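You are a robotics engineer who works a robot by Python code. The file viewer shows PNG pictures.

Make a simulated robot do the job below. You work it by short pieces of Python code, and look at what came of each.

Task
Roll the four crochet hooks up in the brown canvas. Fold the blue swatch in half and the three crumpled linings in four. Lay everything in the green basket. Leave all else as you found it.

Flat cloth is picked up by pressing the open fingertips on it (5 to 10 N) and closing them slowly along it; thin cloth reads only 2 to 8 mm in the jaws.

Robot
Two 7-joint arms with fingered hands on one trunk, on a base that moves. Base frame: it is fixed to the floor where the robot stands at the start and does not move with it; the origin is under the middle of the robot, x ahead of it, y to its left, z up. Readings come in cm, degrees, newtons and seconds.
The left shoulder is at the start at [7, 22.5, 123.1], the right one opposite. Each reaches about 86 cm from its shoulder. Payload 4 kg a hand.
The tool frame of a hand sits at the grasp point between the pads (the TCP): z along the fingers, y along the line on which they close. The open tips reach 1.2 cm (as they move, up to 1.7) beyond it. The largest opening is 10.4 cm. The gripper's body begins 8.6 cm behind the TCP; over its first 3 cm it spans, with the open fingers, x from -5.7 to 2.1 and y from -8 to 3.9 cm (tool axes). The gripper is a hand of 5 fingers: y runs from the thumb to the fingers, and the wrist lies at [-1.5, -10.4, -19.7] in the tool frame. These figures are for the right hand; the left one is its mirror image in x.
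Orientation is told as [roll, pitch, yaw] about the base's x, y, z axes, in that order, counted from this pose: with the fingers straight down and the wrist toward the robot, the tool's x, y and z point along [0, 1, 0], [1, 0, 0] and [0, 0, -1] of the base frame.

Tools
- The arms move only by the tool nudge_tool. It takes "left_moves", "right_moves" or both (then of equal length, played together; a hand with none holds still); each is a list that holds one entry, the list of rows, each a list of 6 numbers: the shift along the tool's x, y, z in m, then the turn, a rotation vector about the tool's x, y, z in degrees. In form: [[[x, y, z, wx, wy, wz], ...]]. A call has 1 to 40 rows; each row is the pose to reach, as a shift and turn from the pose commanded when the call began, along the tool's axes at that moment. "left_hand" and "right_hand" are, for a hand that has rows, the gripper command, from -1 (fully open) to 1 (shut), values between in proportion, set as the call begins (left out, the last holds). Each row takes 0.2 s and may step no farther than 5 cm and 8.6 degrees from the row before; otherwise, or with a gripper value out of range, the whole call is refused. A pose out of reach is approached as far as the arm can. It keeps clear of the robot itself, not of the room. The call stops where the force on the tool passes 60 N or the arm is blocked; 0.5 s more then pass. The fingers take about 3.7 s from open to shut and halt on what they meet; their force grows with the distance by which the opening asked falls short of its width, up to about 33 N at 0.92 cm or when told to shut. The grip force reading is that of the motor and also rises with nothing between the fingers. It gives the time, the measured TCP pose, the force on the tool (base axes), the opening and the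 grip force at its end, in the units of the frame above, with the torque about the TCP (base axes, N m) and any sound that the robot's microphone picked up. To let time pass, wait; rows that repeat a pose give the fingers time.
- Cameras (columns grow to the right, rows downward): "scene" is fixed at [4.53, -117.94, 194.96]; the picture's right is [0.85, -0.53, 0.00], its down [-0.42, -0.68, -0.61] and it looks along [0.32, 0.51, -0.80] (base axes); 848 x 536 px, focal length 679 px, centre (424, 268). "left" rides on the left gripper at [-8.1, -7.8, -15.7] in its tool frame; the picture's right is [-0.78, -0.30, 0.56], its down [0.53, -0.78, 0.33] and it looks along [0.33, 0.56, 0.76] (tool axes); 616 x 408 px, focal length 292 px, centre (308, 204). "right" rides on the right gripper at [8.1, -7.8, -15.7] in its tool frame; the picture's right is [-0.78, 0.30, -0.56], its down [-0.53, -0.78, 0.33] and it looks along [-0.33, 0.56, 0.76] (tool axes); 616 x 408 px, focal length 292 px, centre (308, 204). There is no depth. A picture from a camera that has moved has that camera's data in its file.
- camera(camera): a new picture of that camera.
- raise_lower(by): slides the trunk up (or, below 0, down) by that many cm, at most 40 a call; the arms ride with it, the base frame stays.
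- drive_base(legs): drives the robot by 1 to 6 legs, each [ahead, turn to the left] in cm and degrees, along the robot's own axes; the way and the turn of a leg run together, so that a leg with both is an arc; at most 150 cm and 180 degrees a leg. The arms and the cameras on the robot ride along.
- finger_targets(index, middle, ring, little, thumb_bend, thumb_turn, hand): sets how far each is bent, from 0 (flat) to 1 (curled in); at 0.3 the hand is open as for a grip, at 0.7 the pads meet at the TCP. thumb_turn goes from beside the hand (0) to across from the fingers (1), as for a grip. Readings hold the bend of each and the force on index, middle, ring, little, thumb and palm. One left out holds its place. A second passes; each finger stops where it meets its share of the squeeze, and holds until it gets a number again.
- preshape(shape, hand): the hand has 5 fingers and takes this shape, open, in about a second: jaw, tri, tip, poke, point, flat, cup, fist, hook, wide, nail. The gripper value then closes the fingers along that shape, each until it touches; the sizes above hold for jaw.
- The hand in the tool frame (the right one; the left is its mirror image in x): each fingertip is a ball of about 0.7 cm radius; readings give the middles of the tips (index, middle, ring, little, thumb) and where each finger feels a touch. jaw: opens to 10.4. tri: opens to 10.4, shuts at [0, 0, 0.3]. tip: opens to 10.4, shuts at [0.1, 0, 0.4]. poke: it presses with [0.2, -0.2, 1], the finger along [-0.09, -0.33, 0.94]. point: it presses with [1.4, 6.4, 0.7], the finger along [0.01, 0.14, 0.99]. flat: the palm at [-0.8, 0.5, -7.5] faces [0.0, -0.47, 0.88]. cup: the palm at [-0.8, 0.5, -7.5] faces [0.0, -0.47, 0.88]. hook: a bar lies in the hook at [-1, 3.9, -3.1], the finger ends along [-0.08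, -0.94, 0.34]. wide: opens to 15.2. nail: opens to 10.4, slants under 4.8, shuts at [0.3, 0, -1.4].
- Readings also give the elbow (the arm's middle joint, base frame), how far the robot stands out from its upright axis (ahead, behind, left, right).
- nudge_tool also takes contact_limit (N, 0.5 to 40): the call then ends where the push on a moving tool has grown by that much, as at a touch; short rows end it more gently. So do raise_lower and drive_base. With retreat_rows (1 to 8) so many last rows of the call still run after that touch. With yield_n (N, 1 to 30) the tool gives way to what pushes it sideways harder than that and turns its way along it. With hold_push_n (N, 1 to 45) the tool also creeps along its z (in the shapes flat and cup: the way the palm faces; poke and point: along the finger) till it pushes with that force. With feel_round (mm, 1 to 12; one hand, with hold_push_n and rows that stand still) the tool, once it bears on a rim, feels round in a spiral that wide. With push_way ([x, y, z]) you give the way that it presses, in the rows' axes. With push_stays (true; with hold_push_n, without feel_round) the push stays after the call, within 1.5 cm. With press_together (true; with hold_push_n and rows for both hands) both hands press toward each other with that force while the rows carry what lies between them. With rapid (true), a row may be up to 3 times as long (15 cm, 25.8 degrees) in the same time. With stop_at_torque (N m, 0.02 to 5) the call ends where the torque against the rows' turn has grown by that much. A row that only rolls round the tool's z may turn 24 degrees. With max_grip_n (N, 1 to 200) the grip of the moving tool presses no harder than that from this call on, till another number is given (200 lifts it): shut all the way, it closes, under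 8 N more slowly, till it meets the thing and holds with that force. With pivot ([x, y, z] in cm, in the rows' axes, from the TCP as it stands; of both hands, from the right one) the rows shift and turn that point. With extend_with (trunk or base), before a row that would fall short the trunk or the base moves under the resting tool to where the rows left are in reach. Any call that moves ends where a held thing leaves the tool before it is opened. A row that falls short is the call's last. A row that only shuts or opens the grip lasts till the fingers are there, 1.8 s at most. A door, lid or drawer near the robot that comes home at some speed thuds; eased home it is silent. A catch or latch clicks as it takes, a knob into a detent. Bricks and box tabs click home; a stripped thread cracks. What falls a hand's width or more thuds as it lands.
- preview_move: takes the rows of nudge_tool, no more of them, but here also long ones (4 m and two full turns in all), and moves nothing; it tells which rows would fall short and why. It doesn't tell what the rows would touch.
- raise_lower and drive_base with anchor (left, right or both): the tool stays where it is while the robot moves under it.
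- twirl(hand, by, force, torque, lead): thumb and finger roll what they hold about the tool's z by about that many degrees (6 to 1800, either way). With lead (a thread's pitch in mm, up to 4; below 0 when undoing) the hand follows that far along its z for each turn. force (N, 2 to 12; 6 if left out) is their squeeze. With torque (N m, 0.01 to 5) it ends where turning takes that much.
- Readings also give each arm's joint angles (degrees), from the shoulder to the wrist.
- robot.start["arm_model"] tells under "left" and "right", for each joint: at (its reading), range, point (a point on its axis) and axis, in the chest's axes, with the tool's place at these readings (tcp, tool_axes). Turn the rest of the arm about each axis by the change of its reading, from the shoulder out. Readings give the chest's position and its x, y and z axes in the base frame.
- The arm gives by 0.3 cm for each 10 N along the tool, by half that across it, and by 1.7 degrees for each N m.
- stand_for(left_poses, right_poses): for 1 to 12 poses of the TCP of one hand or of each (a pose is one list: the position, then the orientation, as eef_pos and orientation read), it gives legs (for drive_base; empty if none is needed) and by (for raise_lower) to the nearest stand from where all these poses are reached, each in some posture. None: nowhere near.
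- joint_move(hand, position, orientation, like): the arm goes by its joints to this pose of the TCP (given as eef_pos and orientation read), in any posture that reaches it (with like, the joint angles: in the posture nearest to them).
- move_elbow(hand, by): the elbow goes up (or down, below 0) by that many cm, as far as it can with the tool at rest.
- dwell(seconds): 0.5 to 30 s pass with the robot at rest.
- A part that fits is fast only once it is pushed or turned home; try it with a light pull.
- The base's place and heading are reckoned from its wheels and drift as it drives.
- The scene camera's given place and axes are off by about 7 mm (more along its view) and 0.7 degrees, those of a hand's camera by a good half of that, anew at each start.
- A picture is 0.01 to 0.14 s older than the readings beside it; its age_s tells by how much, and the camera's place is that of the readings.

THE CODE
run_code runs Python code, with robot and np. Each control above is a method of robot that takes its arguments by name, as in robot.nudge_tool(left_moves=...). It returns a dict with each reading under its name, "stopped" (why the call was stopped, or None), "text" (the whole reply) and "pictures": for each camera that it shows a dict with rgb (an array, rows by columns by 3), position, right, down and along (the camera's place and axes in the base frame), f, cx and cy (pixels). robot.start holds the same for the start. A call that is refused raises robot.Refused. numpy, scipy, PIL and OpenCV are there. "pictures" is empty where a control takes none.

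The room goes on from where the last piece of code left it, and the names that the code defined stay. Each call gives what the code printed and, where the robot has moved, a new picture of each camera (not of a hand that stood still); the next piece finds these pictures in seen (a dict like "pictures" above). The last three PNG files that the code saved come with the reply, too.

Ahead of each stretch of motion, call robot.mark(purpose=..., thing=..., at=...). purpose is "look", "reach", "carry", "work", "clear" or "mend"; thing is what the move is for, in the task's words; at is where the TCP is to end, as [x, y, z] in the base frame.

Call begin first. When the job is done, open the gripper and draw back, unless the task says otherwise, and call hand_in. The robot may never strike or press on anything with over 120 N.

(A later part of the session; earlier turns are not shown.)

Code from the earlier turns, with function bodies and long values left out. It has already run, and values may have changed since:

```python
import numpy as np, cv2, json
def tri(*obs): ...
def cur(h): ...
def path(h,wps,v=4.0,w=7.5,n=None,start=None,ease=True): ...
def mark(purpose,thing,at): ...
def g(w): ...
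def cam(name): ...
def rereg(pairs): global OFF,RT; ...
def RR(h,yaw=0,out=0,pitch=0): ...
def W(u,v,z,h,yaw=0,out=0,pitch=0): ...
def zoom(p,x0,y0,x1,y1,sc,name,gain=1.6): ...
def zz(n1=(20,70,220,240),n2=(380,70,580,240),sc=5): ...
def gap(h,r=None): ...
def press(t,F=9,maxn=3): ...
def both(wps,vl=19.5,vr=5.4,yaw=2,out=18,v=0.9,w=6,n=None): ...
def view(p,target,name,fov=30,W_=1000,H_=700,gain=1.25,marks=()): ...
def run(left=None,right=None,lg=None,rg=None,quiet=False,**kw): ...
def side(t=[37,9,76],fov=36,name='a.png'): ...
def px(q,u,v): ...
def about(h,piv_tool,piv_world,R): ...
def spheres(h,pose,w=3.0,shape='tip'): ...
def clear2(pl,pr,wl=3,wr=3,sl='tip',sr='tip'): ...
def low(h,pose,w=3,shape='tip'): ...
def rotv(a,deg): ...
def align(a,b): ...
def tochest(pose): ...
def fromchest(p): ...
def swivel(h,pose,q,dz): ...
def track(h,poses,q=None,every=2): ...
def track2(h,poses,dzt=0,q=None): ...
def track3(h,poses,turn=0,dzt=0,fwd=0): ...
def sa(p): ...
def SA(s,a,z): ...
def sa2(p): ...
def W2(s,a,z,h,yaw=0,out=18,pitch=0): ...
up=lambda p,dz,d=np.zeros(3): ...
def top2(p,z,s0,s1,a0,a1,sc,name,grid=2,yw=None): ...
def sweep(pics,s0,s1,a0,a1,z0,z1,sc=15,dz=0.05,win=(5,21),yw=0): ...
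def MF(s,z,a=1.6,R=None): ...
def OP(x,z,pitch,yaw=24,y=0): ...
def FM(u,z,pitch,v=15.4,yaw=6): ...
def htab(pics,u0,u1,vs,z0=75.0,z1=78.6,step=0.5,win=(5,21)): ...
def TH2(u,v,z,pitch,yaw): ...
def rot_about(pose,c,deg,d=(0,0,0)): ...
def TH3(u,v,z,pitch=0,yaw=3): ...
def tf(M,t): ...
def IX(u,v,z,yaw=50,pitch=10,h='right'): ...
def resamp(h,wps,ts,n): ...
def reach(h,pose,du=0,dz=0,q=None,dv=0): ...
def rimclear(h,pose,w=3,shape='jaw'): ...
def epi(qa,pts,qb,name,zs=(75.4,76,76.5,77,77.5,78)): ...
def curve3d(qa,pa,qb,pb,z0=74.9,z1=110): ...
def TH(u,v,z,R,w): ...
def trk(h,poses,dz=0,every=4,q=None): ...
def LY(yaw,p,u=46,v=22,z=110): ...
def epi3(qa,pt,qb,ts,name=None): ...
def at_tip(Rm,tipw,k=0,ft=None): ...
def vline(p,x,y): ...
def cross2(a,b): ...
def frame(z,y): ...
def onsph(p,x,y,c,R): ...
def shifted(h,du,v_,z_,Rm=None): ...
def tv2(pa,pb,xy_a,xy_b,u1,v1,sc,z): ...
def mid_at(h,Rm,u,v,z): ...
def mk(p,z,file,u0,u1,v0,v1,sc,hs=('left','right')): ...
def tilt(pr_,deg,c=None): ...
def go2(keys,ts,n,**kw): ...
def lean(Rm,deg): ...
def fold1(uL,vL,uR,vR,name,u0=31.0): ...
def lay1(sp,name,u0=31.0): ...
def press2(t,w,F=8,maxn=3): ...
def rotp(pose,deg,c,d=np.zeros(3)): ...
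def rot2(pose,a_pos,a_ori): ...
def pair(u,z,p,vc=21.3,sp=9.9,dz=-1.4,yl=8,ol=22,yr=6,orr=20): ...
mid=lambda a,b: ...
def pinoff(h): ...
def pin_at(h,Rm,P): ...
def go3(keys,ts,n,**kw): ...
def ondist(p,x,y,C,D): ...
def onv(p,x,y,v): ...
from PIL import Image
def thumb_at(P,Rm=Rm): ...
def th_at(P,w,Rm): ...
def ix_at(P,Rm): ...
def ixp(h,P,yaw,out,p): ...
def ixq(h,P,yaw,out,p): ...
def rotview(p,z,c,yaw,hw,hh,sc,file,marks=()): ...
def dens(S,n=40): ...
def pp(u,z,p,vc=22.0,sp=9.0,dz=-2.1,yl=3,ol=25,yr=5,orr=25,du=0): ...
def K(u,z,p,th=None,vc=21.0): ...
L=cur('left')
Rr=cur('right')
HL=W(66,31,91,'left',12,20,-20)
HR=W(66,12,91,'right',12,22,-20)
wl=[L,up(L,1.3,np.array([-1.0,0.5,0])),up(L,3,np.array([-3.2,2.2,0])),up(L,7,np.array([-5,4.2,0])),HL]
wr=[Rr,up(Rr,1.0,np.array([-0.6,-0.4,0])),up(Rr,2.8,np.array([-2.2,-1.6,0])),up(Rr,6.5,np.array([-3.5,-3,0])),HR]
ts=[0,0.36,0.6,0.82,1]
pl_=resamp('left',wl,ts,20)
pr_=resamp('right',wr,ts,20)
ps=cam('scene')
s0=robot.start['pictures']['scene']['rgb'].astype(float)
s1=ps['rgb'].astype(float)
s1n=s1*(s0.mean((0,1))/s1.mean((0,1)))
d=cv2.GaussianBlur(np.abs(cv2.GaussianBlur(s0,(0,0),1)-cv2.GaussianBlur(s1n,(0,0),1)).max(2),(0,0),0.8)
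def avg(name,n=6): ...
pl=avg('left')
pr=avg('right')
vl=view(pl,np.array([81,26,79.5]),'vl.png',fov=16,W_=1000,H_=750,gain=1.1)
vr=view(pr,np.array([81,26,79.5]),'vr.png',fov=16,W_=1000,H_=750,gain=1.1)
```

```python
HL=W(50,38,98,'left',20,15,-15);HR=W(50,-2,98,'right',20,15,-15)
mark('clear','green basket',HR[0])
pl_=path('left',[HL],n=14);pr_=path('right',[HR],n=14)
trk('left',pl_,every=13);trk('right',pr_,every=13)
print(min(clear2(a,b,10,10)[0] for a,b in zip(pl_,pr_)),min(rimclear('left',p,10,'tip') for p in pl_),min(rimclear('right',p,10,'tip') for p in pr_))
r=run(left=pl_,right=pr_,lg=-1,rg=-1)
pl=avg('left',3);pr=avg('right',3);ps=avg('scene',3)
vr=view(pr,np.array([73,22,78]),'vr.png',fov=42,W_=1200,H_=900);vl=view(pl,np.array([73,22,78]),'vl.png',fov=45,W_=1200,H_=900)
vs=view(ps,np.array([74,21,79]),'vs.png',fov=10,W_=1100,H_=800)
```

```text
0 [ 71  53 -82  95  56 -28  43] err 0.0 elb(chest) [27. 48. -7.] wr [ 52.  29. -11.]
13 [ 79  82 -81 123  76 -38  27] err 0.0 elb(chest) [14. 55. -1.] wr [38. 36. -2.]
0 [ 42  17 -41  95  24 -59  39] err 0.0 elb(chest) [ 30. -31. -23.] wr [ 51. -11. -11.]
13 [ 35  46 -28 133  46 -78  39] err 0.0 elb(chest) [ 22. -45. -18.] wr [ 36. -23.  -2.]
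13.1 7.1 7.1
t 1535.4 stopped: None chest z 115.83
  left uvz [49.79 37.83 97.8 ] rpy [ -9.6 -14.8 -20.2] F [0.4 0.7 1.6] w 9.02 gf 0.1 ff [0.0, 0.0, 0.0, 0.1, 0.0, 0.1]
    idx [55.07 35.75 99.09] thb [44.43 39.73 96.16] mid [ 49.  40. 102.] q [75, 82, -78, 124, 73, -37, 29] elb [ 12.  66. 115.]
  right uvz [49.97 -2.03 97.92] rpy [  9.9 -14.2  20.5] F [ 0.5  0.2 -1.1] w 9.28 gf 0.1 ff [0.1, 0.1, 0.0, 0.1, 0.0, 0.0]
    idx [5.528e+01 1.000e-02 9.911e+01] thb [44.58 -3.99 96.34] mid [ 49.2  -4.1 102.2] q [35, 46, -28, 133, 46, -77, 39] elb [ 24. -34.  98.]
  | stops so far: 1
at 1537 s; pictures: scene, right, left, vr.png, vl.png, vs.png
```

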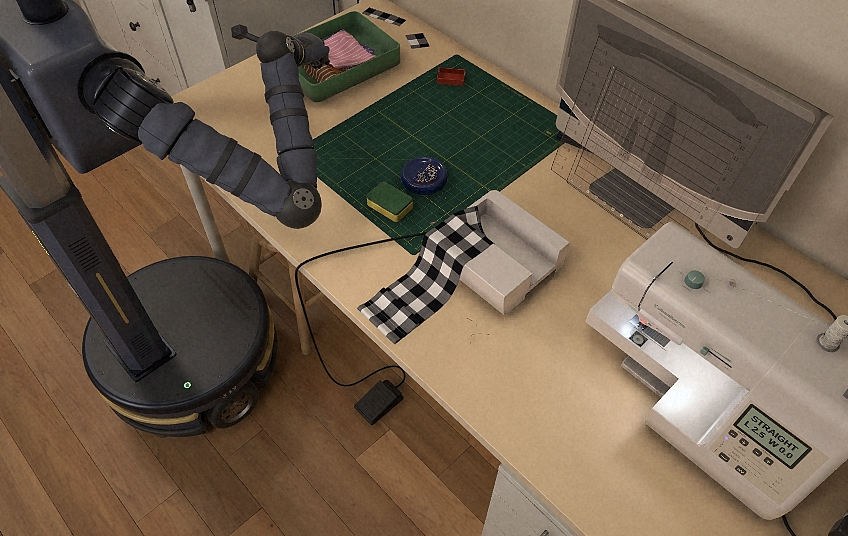

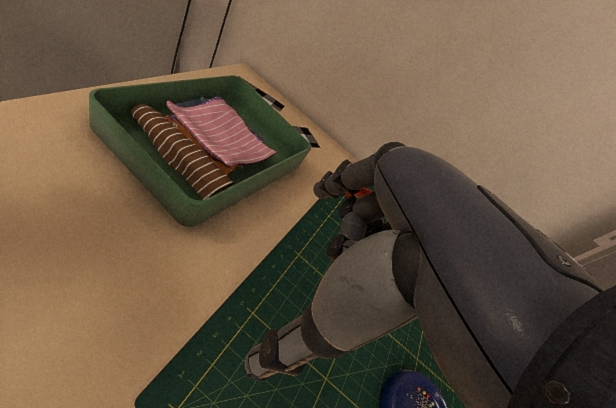

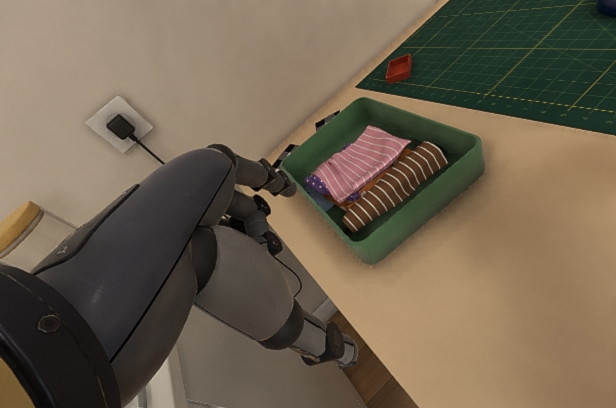

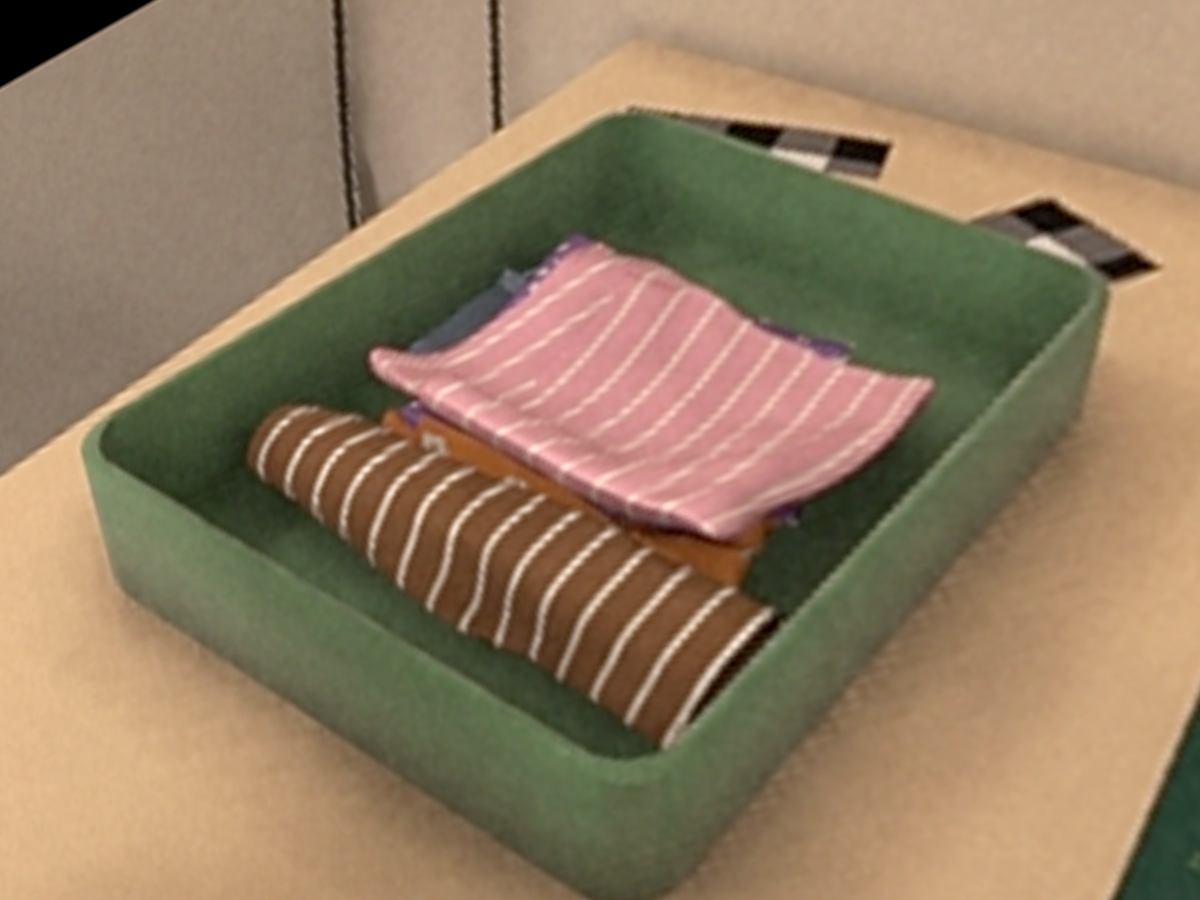

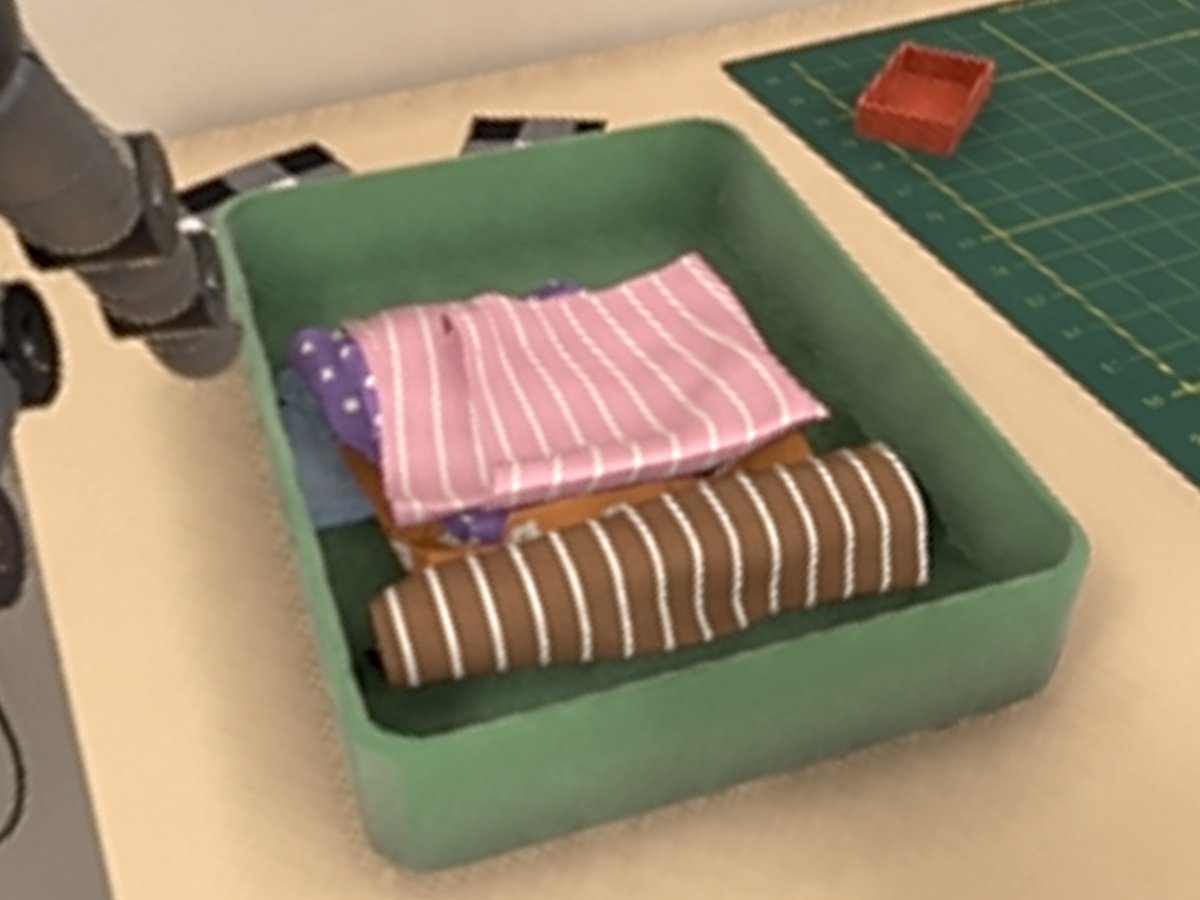

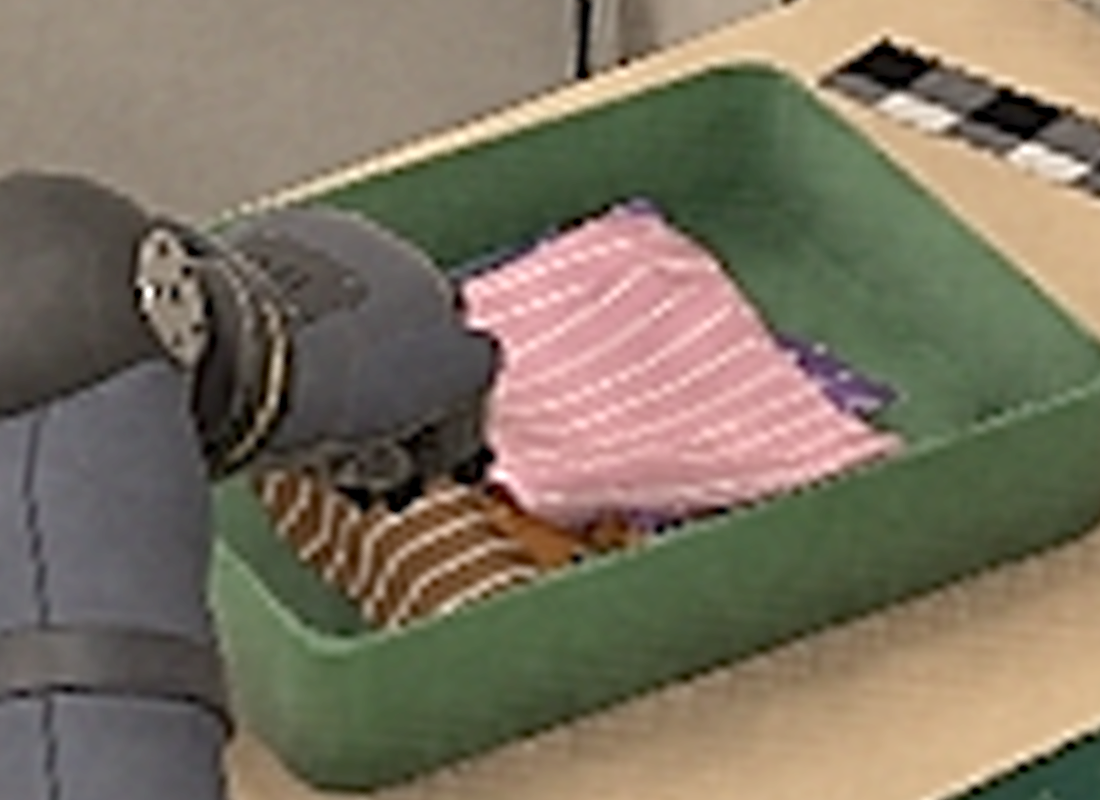

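Request:
hand_in()

```text
Handed in.
```

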